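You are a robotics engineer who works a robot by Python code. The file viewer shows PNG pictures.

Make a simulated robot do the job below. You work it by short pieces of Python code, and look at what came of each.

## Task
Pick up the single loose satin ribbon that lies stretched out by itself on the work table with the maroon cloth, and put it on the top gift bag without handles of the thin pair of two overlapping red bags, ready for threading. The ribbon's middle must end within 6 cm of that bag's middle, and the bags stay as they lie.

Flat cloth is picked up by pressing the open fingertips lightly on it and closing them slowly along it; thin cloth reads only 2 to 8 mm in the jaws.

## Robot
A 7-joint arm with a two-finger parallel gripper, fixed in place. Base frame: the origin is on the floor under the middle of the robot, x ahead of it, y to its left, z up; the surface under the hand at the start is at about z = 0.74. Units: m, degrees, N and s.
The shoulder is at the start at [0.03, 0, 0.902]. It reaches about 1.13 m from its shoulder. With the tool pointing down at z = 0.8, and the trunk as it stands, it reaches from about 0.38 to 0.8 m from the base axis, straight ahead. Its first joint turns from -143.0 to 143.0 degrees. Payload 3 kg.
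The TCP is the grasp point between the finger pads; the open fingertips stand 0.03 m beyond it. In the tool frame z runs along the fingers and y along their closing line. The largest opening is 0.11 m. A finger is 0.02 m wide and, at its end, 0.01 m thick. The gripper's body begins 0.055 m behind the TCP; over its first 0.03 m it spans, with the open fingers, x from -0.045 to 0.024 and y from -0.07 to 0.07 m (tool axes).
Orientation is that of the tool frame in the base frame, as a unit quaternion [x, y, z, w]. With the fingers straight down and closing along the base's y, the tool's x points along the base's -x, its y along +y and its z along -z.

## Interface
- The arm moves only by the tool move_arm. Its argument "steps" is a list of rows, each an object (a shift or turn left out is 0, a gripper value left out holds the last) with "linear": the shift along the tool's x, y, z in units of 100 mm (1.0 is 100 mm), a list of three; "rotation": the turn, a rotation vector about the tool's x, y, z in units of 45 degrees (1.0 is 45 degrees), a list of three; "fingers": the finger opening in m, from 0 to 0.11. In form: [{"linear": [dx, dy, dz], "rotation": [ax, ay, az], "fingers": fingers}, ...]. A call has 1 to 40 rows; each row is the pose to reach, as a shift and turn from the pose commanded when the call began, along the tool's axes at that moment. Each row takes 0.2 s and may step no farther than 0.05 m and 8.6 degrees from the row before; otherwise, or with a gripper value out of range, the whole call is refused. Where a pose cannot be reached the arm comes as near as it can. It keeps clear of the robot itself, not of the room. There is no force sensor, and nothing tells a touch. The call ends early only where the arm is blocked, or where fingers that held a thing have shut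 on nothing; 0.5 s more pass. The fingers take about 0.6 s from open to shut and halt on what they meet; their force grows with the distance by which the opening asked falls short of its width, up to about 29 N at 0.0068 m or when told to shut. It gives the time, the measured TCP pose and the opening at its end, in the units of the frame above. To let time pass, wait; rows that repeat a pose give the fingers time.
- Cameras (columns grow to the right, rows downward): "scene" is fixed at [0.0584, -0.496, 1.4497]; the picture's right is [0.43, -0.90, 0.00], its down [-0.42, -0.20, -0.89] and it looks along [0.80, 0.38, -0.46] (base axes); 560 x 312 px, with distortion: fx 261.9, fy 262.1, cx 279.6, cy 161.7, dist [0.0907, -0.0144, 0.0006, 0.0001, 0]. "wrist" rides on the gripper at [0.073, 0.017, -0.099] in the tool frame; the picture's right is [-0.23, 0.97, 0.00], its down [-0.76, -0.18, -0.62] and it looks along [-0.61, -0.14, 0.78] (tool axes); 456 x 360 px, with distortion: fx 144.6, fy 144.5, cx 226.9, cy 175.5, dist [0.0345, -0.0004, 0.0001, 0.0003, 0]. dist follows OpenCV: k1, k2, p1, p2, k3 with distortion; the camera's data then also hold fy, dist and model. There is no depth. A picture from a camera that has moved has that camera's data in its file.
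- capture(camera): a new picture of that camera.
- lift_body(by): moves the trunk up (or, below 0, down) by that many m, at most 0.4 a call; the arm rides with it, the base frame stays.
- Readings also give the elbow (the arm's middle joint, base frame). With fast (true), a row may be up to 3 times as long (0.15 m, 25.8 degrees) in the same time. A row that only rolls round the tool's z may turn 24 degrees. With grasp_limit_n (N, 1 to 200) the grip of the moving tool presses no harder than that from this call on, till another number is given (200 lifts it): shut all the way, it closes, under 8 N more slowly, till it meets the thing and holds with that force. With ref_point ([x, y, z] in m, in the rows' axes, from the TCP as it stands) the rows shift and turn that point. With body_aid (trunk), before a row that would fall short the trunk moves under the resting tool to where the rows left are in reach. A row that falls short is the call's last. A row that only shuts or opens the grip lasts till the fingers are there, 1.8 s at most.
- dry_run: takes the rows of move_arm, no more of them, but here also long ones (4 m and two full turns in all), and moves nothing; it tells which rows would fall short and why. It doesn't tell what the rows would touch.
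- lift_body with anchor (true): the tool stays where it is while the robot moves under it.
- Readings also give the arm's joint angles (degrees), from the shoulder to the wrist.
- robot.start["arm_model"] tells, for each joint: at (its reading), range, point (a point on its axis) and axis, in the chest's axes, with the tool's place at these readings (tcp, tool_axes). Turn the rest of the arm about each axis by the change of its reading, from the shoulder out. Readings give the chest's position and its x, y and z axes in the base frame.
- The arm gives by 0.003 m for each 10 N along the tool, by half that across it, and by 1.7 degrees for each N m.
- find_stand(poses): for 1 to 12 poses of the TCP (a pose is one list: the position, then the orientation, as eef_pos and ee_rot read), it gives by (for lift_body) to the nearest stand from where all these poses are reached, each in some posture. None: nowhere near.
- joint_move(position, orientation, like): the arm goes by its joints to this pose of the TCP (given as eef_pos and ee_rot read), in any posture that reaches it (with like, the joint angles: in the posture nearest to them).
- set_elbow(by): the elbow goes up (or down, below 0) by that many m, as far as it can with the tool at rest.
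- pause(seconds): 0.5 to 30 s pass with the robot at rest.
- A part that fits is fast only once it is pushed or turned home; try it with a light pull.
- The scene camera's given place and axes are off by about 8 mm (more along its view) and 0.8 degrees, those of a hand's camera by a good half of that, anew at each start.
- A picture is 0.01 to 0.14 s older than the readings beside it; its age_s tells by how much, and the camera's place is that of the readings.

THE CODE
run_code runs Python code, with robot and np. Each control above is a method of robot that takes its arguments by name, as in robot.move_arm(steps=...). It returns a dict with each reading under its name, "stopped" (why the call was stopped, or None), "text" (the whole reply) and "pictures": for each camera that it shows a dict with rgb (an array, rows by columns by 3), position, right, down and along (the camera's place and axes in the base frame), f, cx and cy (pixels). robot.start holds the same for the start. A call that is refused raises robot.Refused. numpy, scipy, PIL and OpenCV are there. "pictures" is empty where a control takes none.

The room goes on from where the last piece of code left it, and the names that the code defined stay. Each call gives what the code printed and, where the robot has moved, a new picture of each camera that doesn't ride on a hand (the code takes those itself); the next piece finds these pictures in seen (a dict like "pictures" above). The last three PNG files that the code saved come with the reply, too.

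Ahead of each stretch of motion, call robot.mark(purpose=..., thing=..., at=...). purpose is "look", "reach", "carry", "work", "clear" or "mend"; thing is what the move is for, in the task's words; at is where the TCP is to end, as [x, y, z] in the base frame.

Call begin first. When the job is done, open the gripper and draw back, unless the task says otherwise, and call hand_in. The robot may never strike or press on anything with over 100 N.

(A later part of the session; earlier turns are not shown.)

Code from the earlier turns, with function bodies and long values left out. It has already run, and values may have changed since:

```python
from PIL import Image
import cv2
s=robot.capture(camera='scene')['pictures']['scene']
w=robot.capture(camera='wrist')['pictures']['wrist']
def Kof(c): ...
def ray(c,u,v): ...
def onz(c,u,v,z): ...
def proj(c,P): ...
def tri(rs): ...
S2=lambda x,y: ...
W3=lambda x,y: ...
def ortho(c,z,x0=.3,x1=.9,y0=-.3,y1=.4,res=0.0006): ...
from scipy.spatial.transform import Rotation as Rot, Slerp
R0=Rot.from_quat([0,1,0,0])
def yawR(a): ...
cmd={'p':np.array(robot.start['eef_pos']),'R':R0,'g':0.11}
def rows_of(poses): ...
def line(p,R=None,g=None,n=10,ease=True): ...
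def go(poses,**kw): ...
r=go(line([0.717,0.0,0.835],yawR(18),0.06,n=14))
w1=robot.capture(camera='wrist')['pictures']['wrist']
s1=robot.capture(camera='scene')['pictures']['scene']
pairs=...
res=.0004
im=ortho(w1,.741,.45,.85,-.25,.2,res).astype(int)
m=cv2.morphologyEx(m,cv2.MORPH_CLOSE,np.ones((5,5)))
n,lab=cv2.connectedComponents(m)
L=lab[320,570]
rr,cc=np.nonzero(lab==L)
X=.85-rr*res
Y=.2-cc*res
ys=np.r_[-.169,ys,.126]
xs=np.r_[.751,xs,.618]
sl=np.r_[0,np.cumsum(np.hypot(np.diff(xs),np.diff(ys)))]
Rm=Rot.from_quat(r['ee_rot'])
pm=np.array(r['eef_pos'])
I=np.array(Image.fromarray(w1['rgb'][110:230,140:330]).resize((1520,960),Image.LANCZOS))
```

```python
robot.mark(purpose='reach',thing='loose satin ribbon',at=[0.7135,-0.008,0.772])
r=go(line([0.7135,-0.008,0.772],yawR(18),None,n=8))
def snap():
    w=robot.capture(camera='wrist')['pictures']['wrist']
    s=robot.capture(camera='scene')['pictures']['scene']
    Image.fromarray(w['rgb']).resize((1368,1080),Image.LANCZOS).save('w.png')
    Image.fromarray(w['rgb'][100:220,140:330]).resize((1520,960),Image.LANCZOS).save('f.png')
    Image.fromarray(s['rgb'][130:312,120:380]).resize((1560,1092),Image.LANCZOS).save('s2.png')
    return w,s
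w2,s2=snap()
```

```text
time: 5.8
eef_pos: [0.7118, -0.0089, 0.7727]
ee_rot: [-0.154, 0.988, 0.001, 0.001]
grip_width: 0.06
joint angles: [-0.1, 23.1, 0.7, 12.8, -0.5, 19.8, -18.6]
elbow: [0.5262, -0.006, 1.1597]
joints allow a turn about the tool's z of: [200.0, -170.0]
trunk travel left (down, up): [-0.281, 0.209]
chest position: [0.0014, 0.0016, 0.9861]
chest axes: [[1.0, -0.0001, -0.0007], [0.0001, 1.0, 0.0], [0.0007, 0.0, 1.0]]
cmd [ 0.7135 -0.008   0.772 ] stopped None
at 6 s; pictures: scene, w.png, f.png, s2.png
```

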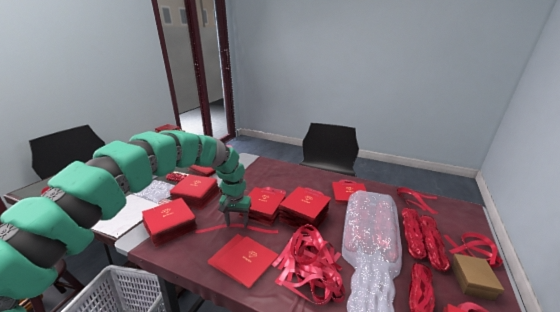

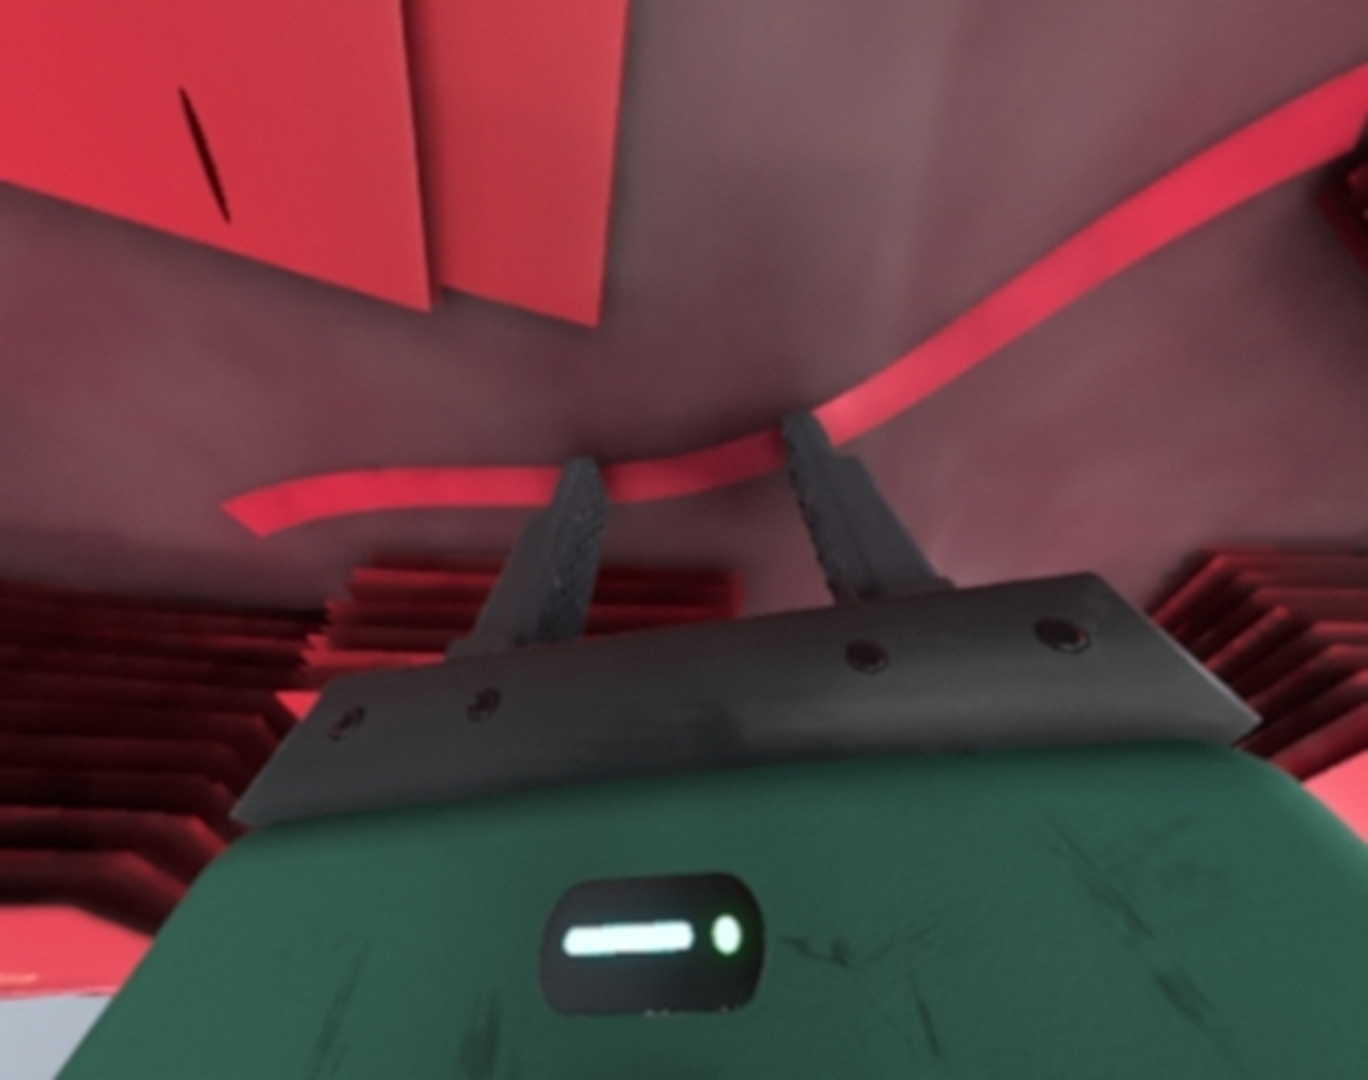

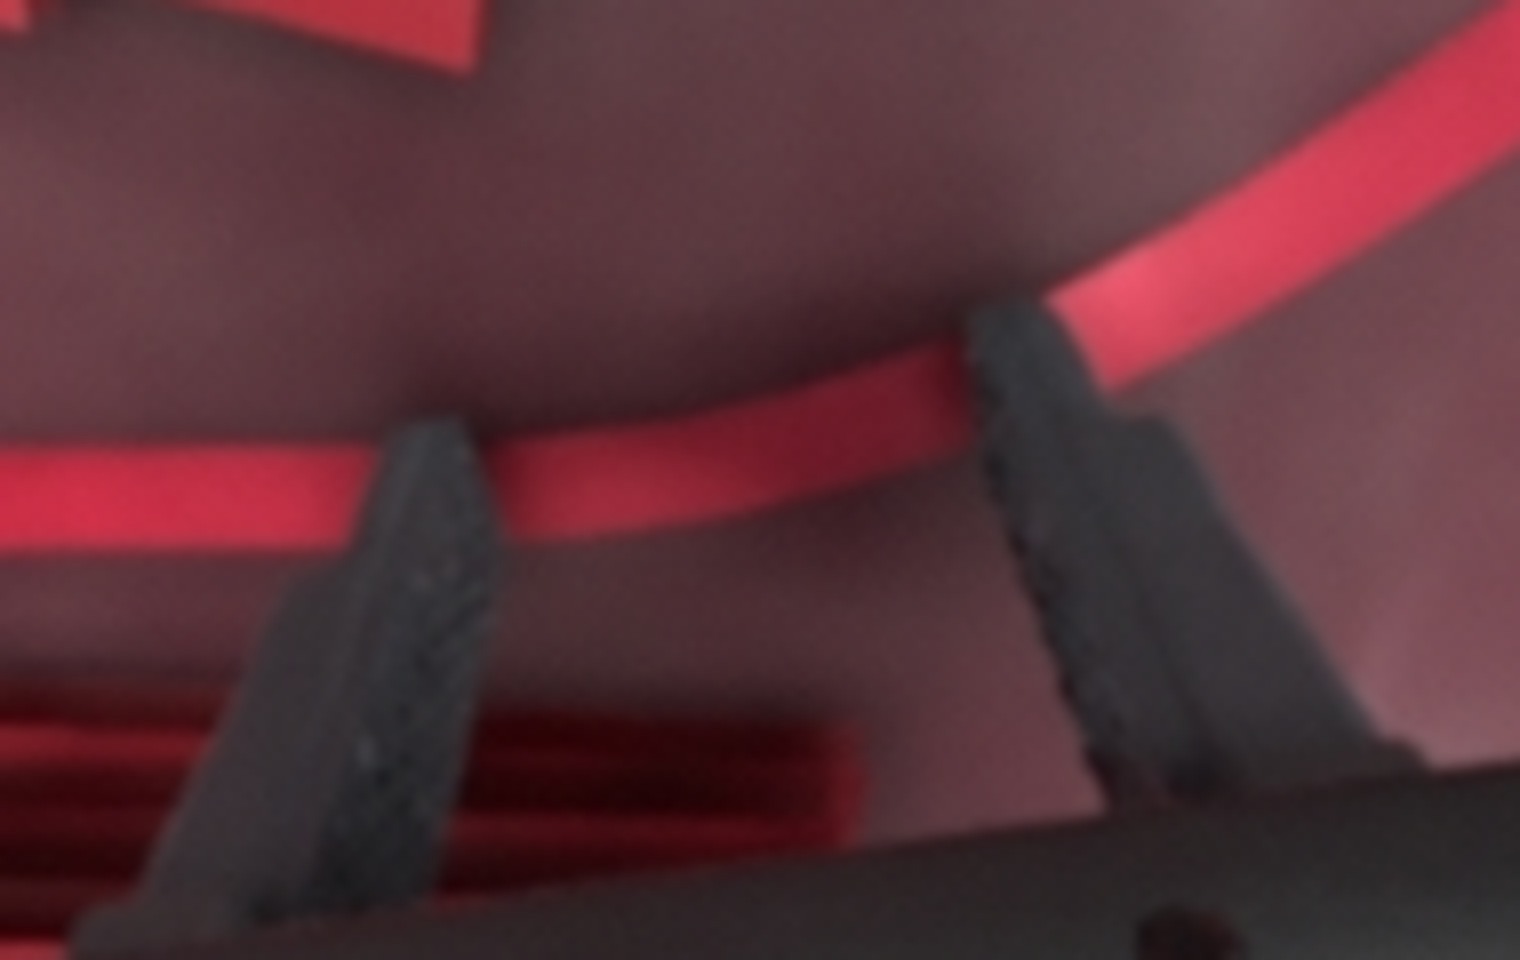

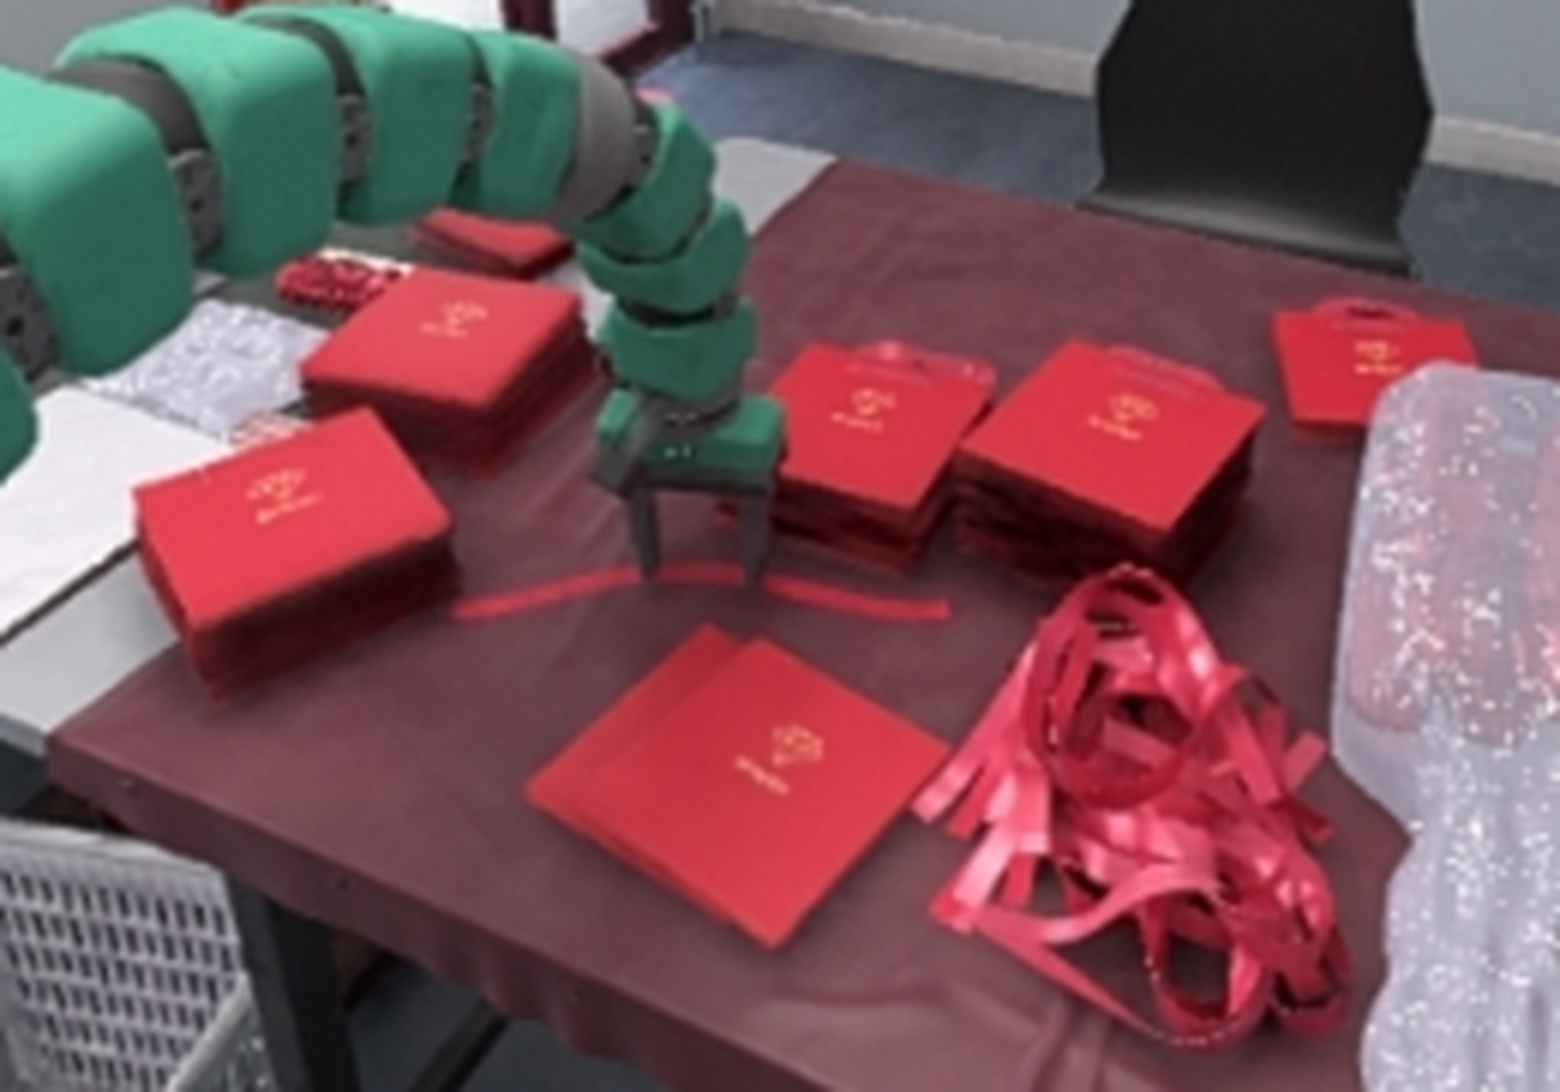

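```python
for k,(a,b,c) in {'ribR':((828,506),(326,433),(242,521)),'low far left':((984,410),(603,266),(598,327))}.items():
    print(k,tri([ray(w,*W3(*a)),ray(w1,*W3(*b)),ray(w2,*W3(*c))]),tri([ray(w1,*W3(*b)),ray(w2,*W3(*c))]))
robot.mark(purpose='reach',thing='loose satin ribbon',at=[0.7135,-0.008,0.7705])
r=go(line([0.7135,-0.008,0.7705],None,None,n=1))
w3=robot.capture(camera='wrist')['pictures']['wrist']
g2=cv2.cvtColor(w2['rgb'],cv2.COLOR_RGB2GRAY);g3=cv2.cvtColor(w3['rgb'],cv2.COLOR_RGB2GRAY)
pts=np.array([W3(182,90),W3(229,220),W3(431,311),W3(598,327),W3(222,508),W3(263,536)],'f4')
q,st,e=cv2.calcOpticalFlowPyrLK(w2['rgb'][...,0].copy(),w3['rgb'][...,0].copy(),pts,None,winSize=(13,13),maxLevel=0)
print(q-pts)
print(np.array([proj(w3,onz(w2,*p,.748))[0]-p for p in pts]))
```

```text
ribR (array([ 0.7484, -0.1651,  0.7444]), [np.float64(0.0003820614875226592), np.float64(0.0005506130209835134), np.float64(0.0004738368886187348)]) (array([ 0.7478, -0.1641,  0.7456]), [np.float64(0.00045091086835653496), np.float64(0.00045091086835618015)])
low far left (array([ 0.6692, -0.0341,  0.7496]), [np.float64(0.0008879060147125307), np.float64(0.0008388184562281035), np.float64(0.0005039593470878178)]) (array([ 0.6686, -0.0337,  0.7508]), [np.float64(0.0005254878473800971), np.float64(0.000525487847380166)])
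time: 6.3
eef_pos: [0.7118, -0.0084, 0.7724]
ee_rot: [-0.154, 0.988, 0.001, 0.001]
grip_width: 0.06
joint angles: [-0.1, 23.2, 0.7, 12.7, -0.5, 19.9, -18.6]
elbow: [0.5251, -0.006, 1.1565]
joints allow a turn about the tool's z of: [200.0, -170.0]
trunk travel left (down, up): [-0.281, 0.209]
chest position: [0.0014, 0.0016, 0.9861]
chest axes: [[1.0, -0.0001, -0.0007], [0.0001, 1.0, 0.0], [0.0007, 0.0, 1.0]]
cmd [ 0.7135 -0.008   0.7705] stopped None
[[-3.5731 -1.3866]
 [-3.2489 -1.2221]
 [-1.0253  0.2441]
 [-0.3914  0.1963]
 [-2.3038  0.574 ]
 [-1.5098  1.1405]]
[[-6.665  -4.9862]
 [-5.2992 -3.1699]
 [-3.1538 -2.1685]
 [-1.9118 -2.0803]
 [-3.5106 -0.3078]
 [-3.0967 -0.1304]]
at 6 s; pictures: scene
```

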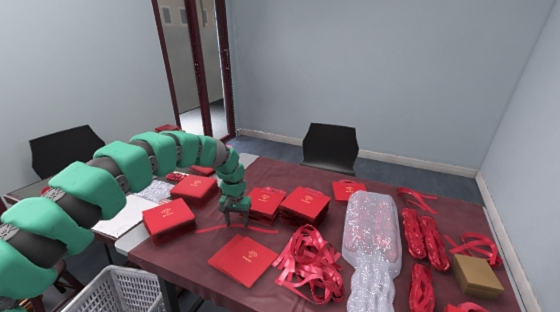

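```python
c=robot.capture(camera='wrist');print(c['text'])
w4=c['pictures']['wrist']
for x in (w2,w3,w4): print(x['position'],x['along'],x['right'],x['age_s'])
q,st,e=cv2.calcOpticalFlowPyrLK(w2['rgb'][...,0].copy(),w4['rgb'][...,0].copy(),pts,None,winSize=(13,13),maxLevel=1)
print(q-pts)
w4,s4=snap()
```

```text
taken
[ 0.6363 -0.0151  0.8729] [ 0.6232  0.0518 -0.7804] [-0.0809  0.9967  0.0015] 0.039
[ 0.6385 -0.0139  0.8716] [ 0.6208  0.051  -0.7823] [-0.0791  0.9969  0.0023] 0.041
[ 0.6385 -0.0139  0.8716] [ 0.6208  0.051  -0.7823] [-0.0791  0.9969  0.0023] 0.041
[[-4.1064 -2.9854]
 [-2.8037  0.0876]
 [-1.5717 -0.2754]
 [-0.7194 -0.3356]
 [-1.0874  0.72  ]
 [-1.5247  0.2746]]
at 6 s; pictures: w.png, f.png, s2.png
```

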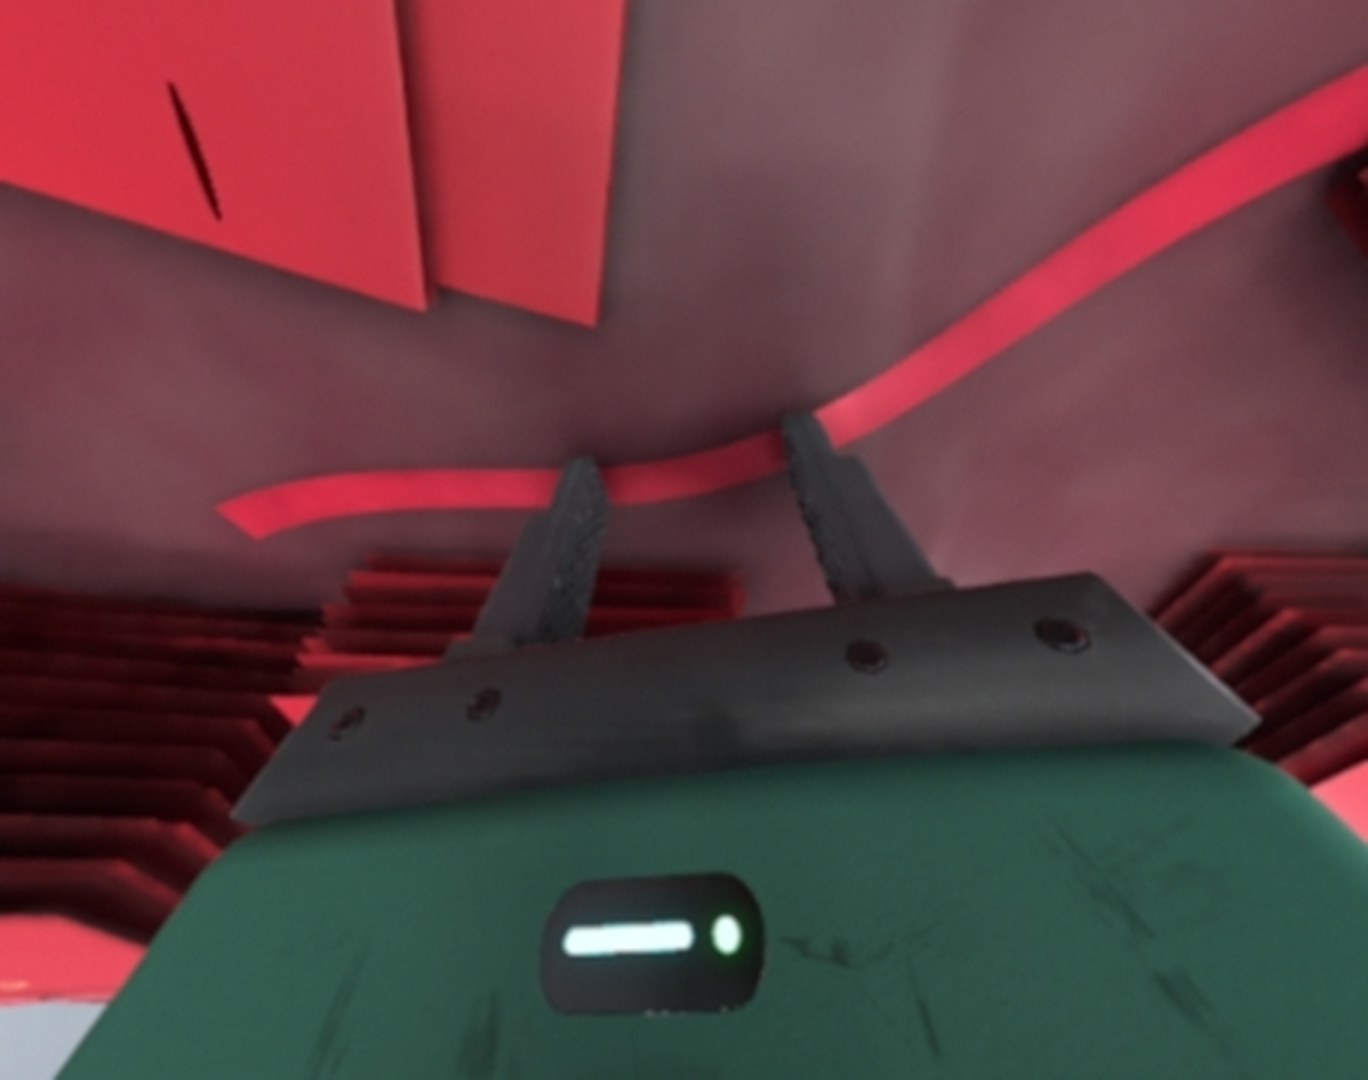

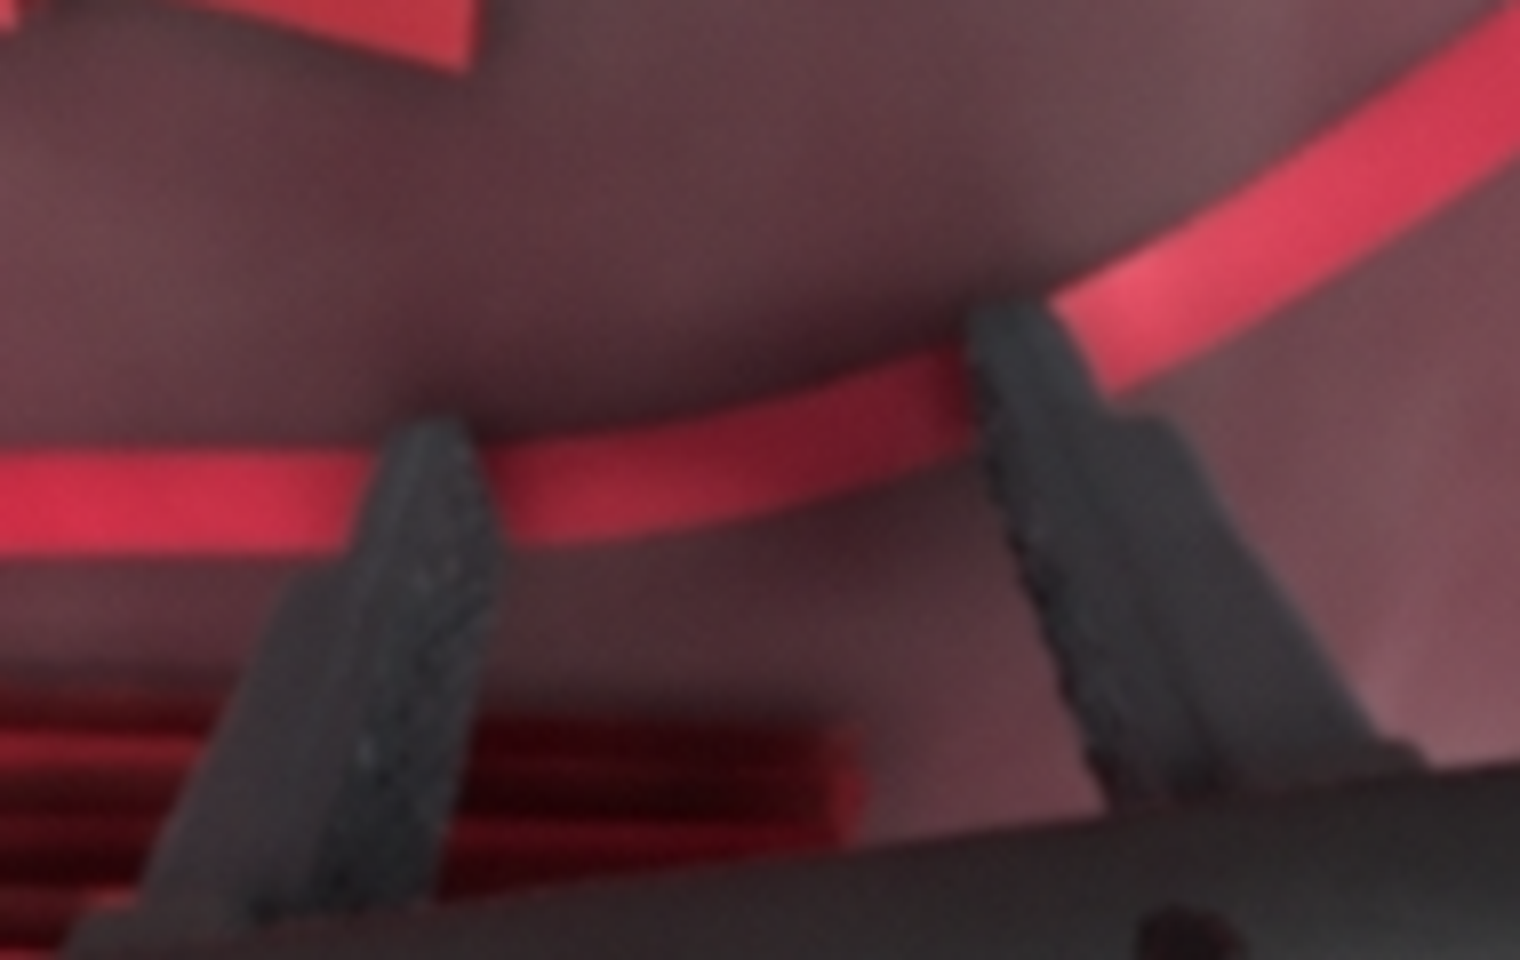

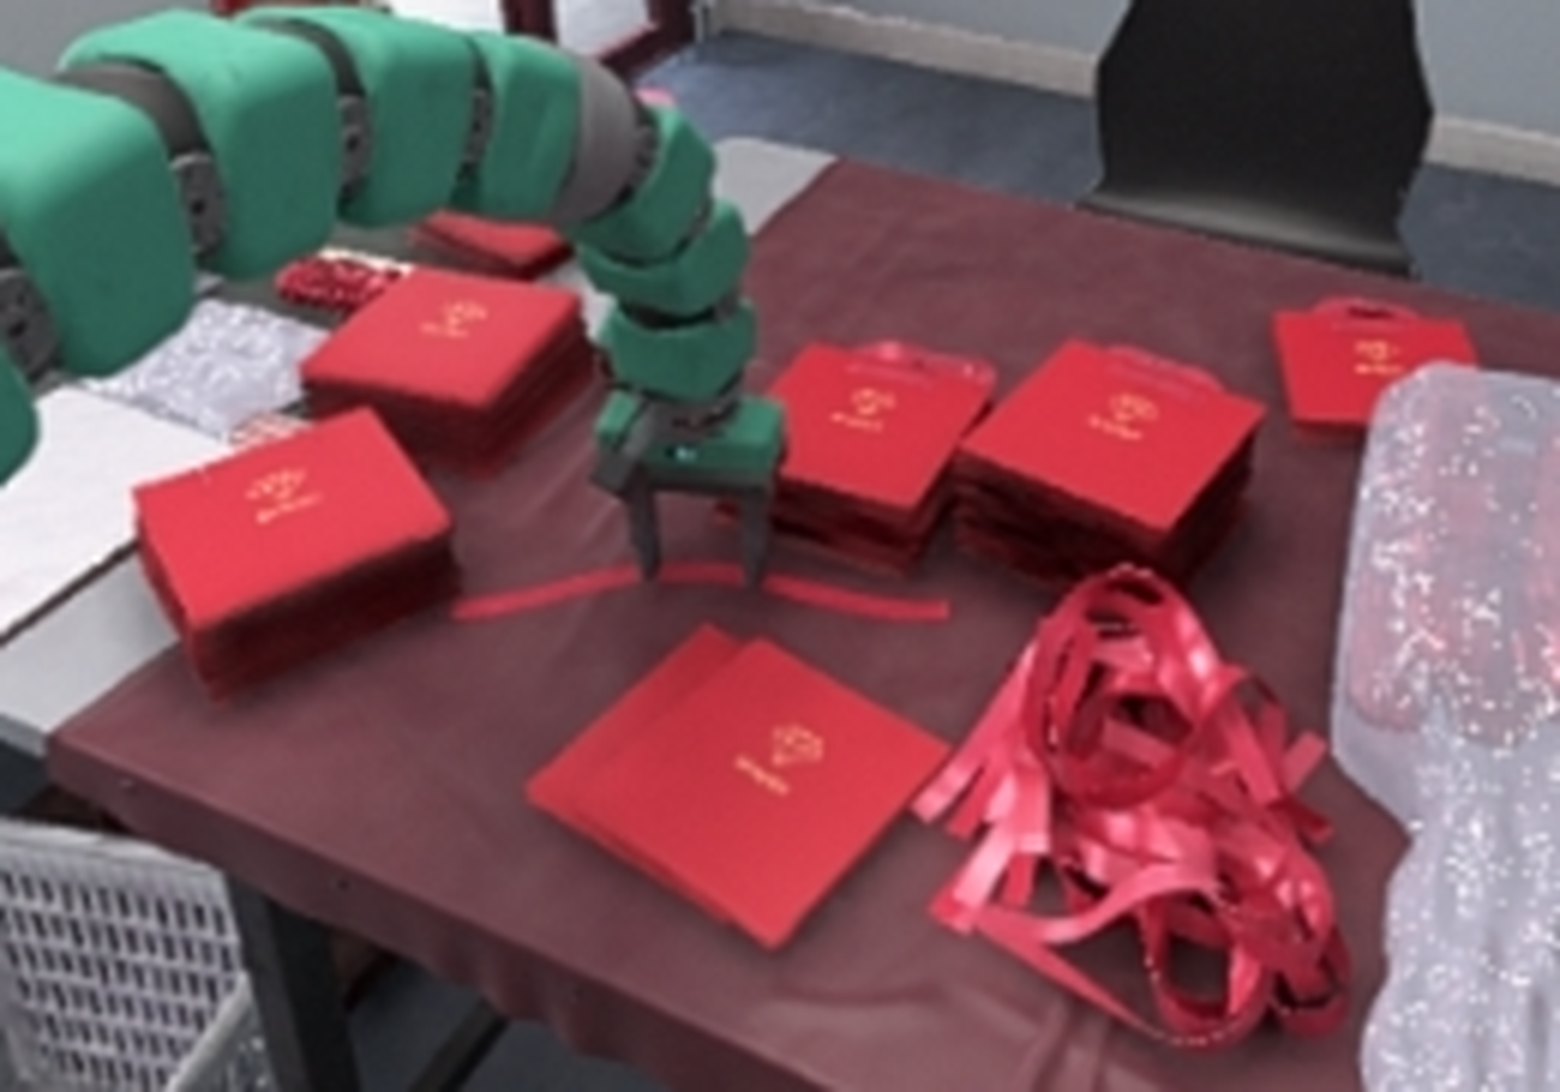

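```python
from scipy.optimize import least_squares
from scipy.ndimage import map_coordinates, gaussian_filter
def feat(c):
    a=c['rgb'].astype(float);return gaussian_filter((a[...,0]-a[...,1])/(a.sum(2)+30),1.0)
def shiftfit(a,b,rot=True):
    fa,fb=feat(a),feat(b)
    gy,gx=np.gradient(fa);mag=np.hypot(gx,gy)
    M=np.zeros(fa.shape,bool);M[6:183,8:430]=True
    M[145:,175:210]=False;M[130:,255:295]=False
    v,u=np.nonzero(M&(mag>0.01))
    z=np.where((v<115)&(u<215),np.where(u<148,.754,.748),.742)
    P=np.array([onz(a,uu,vv,zz) for uu,vv,zz in zip(u,v,z)])
    def f(x):
        c=dict(a);R=Rot.from_rotvec(x[3:6]*1e-3*rot)
        c['position']=a['position']+x[:3]*1e-3
        for k in('right','down','along'):c[k]=R.apply(a[k])
        q=proj(c,P)
        return map_coordinates(fb,[q[:,1],q[:,0]],order=1,mode='nearest')*(1+x[6])+x[7]-fa[v,u]
    o=least_squares(f,np.zeros(8)+1e-2,diff_step=None,loss='soft_l1',f_scale=.01)
    return o.x,o.cost
print(shiftfit(w2,w4));print(shiftfit(w2,w4,False))
```

```text
(array([ 0.7964,  0.3401, -1.8427, -1.5031,  2.256 , -0.254 , -0.0004,
        0.0003]), np.float64(0.12520293832095492))
(array([ 0.5049,  0.069 , -1.8828,  0.5784,  4.8879,  0.01  , -0.0021,
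        0.0011]), np.float64(0.1397831446941592))
at 6 s; pictures: none, as the robot has not moved
```

```python
robot.mark(purpose='reach',thing='loose satin ribbon',at=[0.7138,-0.008,0.768])
r=go(line([0.7138,-0.008,0.768],None,None,n=1))
w5,s5=snap()
print(shiftfit(w4,w5));print(shiftfit(w4,w5,False));print(w5['position'])
```

```text
time: 6.7
eef_pos: [0.7117, -0.0086, 0.7721]
ee_rot: [-0.154, 0.988, 0.0, 0.002]
grip_width: 0.06
joint angles: [-0.1, 23.2, 0.7, 12.7, -0.5, 19.8, -18.7]
elbow: [0.5251, -0.006, 1.1565]
joints allow a turn about the tool's z of: [200.0, -170.0]
trunk travel left (down, up): [-0.281, 0.209]
chest position: [0.0011, 0.0016, 0.9861]
chest axes: [[1.0, -0.0001, -0.0004], [0.0001, 1.0, 0.0], [0.0004, 0.0, 1.0]]
cmd [ 0.7138 -0.008   0.768 ] stopped None
(array([-0.5042, -0.2567, -0.2946, -0.0151, -2.5259,  0.5783,  0.0091,
       -0.0034]), np.float64(0.07268044073700407))
(array([-0.117 , -0.2867, -0.2983, -1.7818,  5.2113,  0.01  ,  0.0083,
       -0.003 ]), np.float64(0.10517128360245791))
[ 0.6366 -0.0153  0.8699]
at 7 s; pictures: scene, w.png, f.png, s2.png
```

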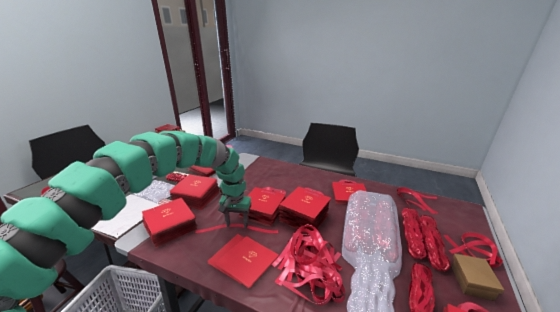

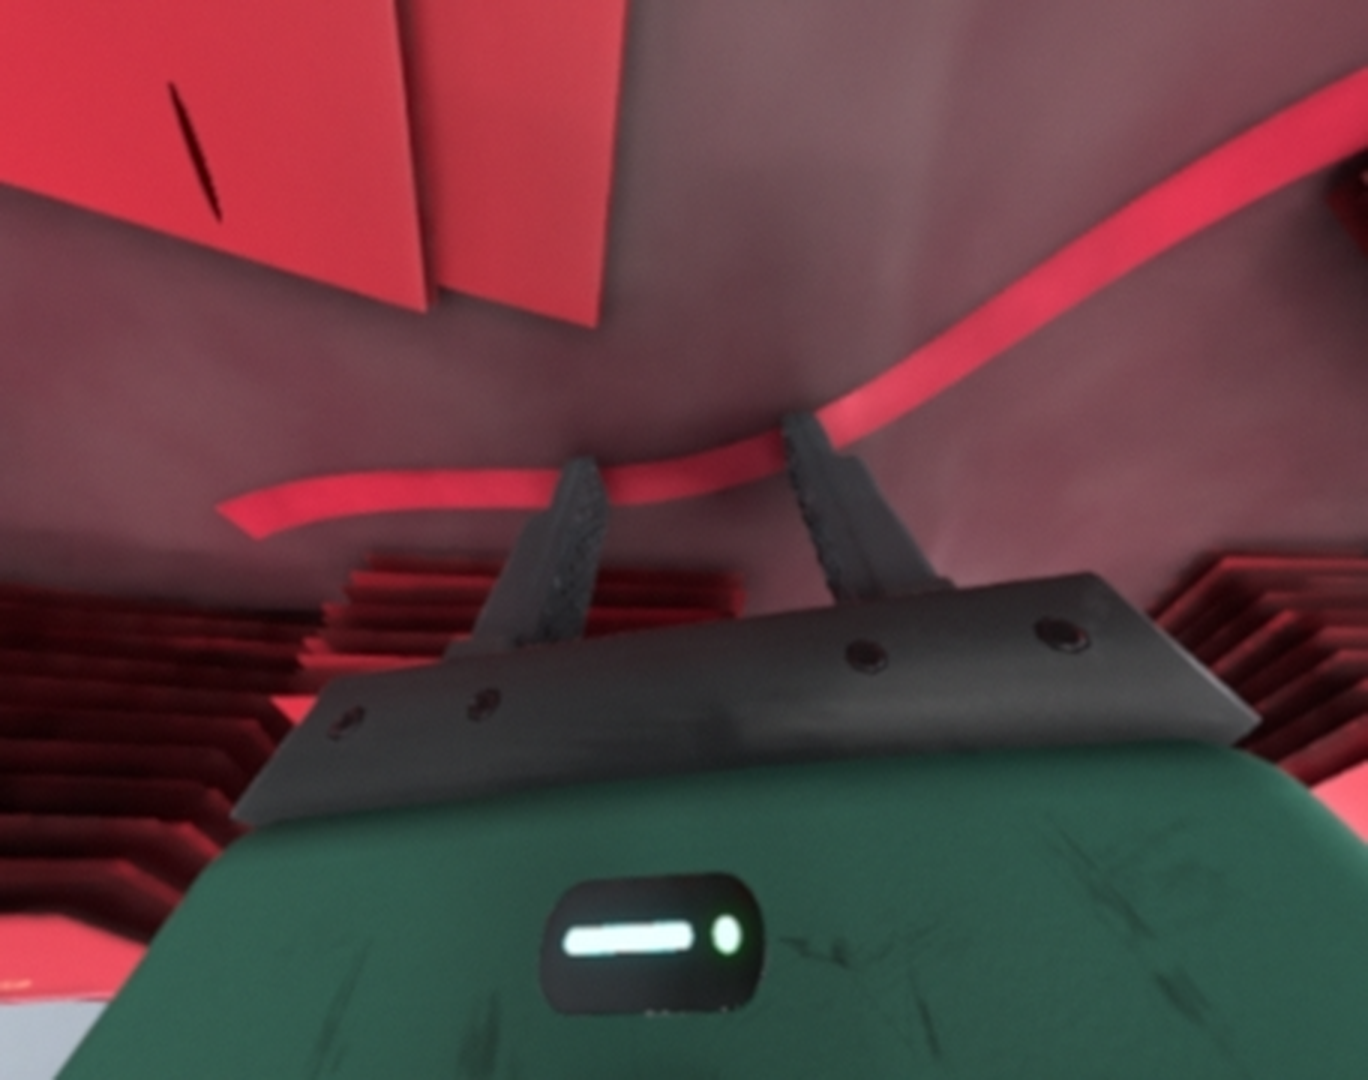

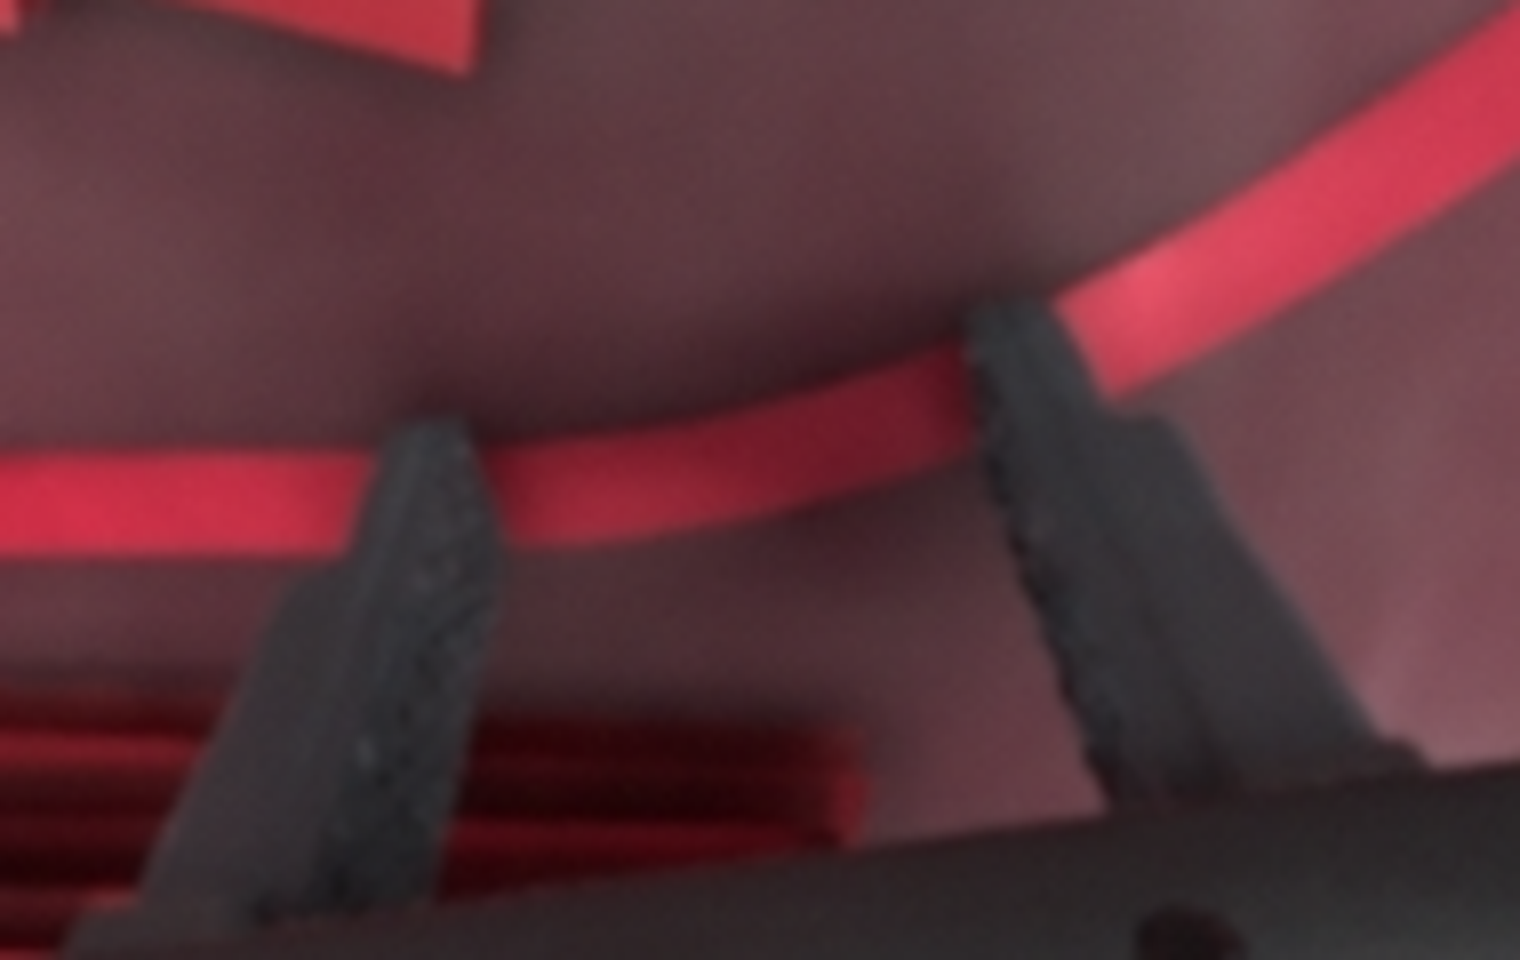

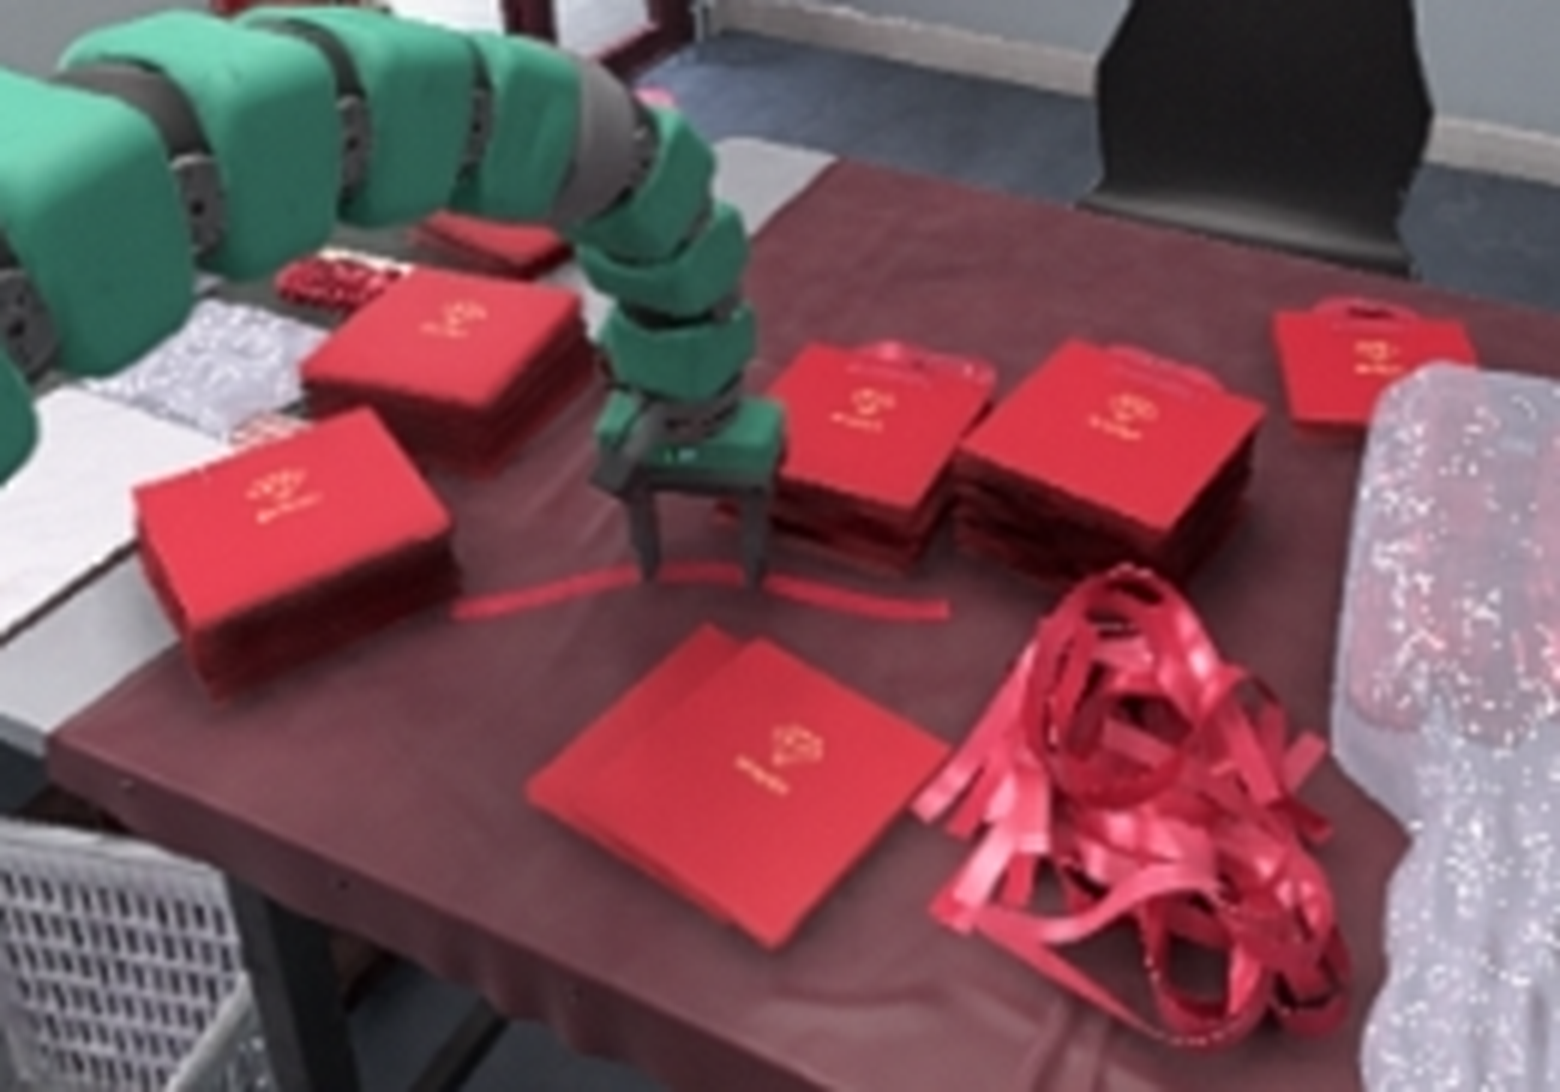

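```python
robot.mark(purpose='reach',thing='loose satin ribbon',at=[0.7138,-0.008,0.769])
p=np.array([0.7138,-0.008,0.7685])
r=go([(p,cmd['R'],g) for g in [.055,.05,.045,.04,.035,.03,.025,.02,.015,.008,0.0]])
w6,s6=snap()
```

```text
time: 15.9
eef_pos: [0.7114, -0.0081, 0.7722]
ee_rot: [-0.158, 0.988, 0.0, -0.002]
grip_width: 0.0075
joint angles: [-0.1, 23.2, 0.6, 12.6, -0.6, 20.0, -18.8]
elbow: [0.5267, -0.0067, 1.1599]
joints allow a turn about the tool's z of: [200.0, -170.0]
trunk travel left (down, up): [-0.281, 0.209]
chest position: [0.0013, 0.0016, 0.9861]
chest axes: [[1.0, 0.0, -0.0006], [0.0, 1.0, 0.0], [0.0006, 0.0, 1.0]]
cmd [ 0.7138 -0.008   0.7685] stopped None
at 16 s; pictures: scene, w.png, f.png, s2.png
```

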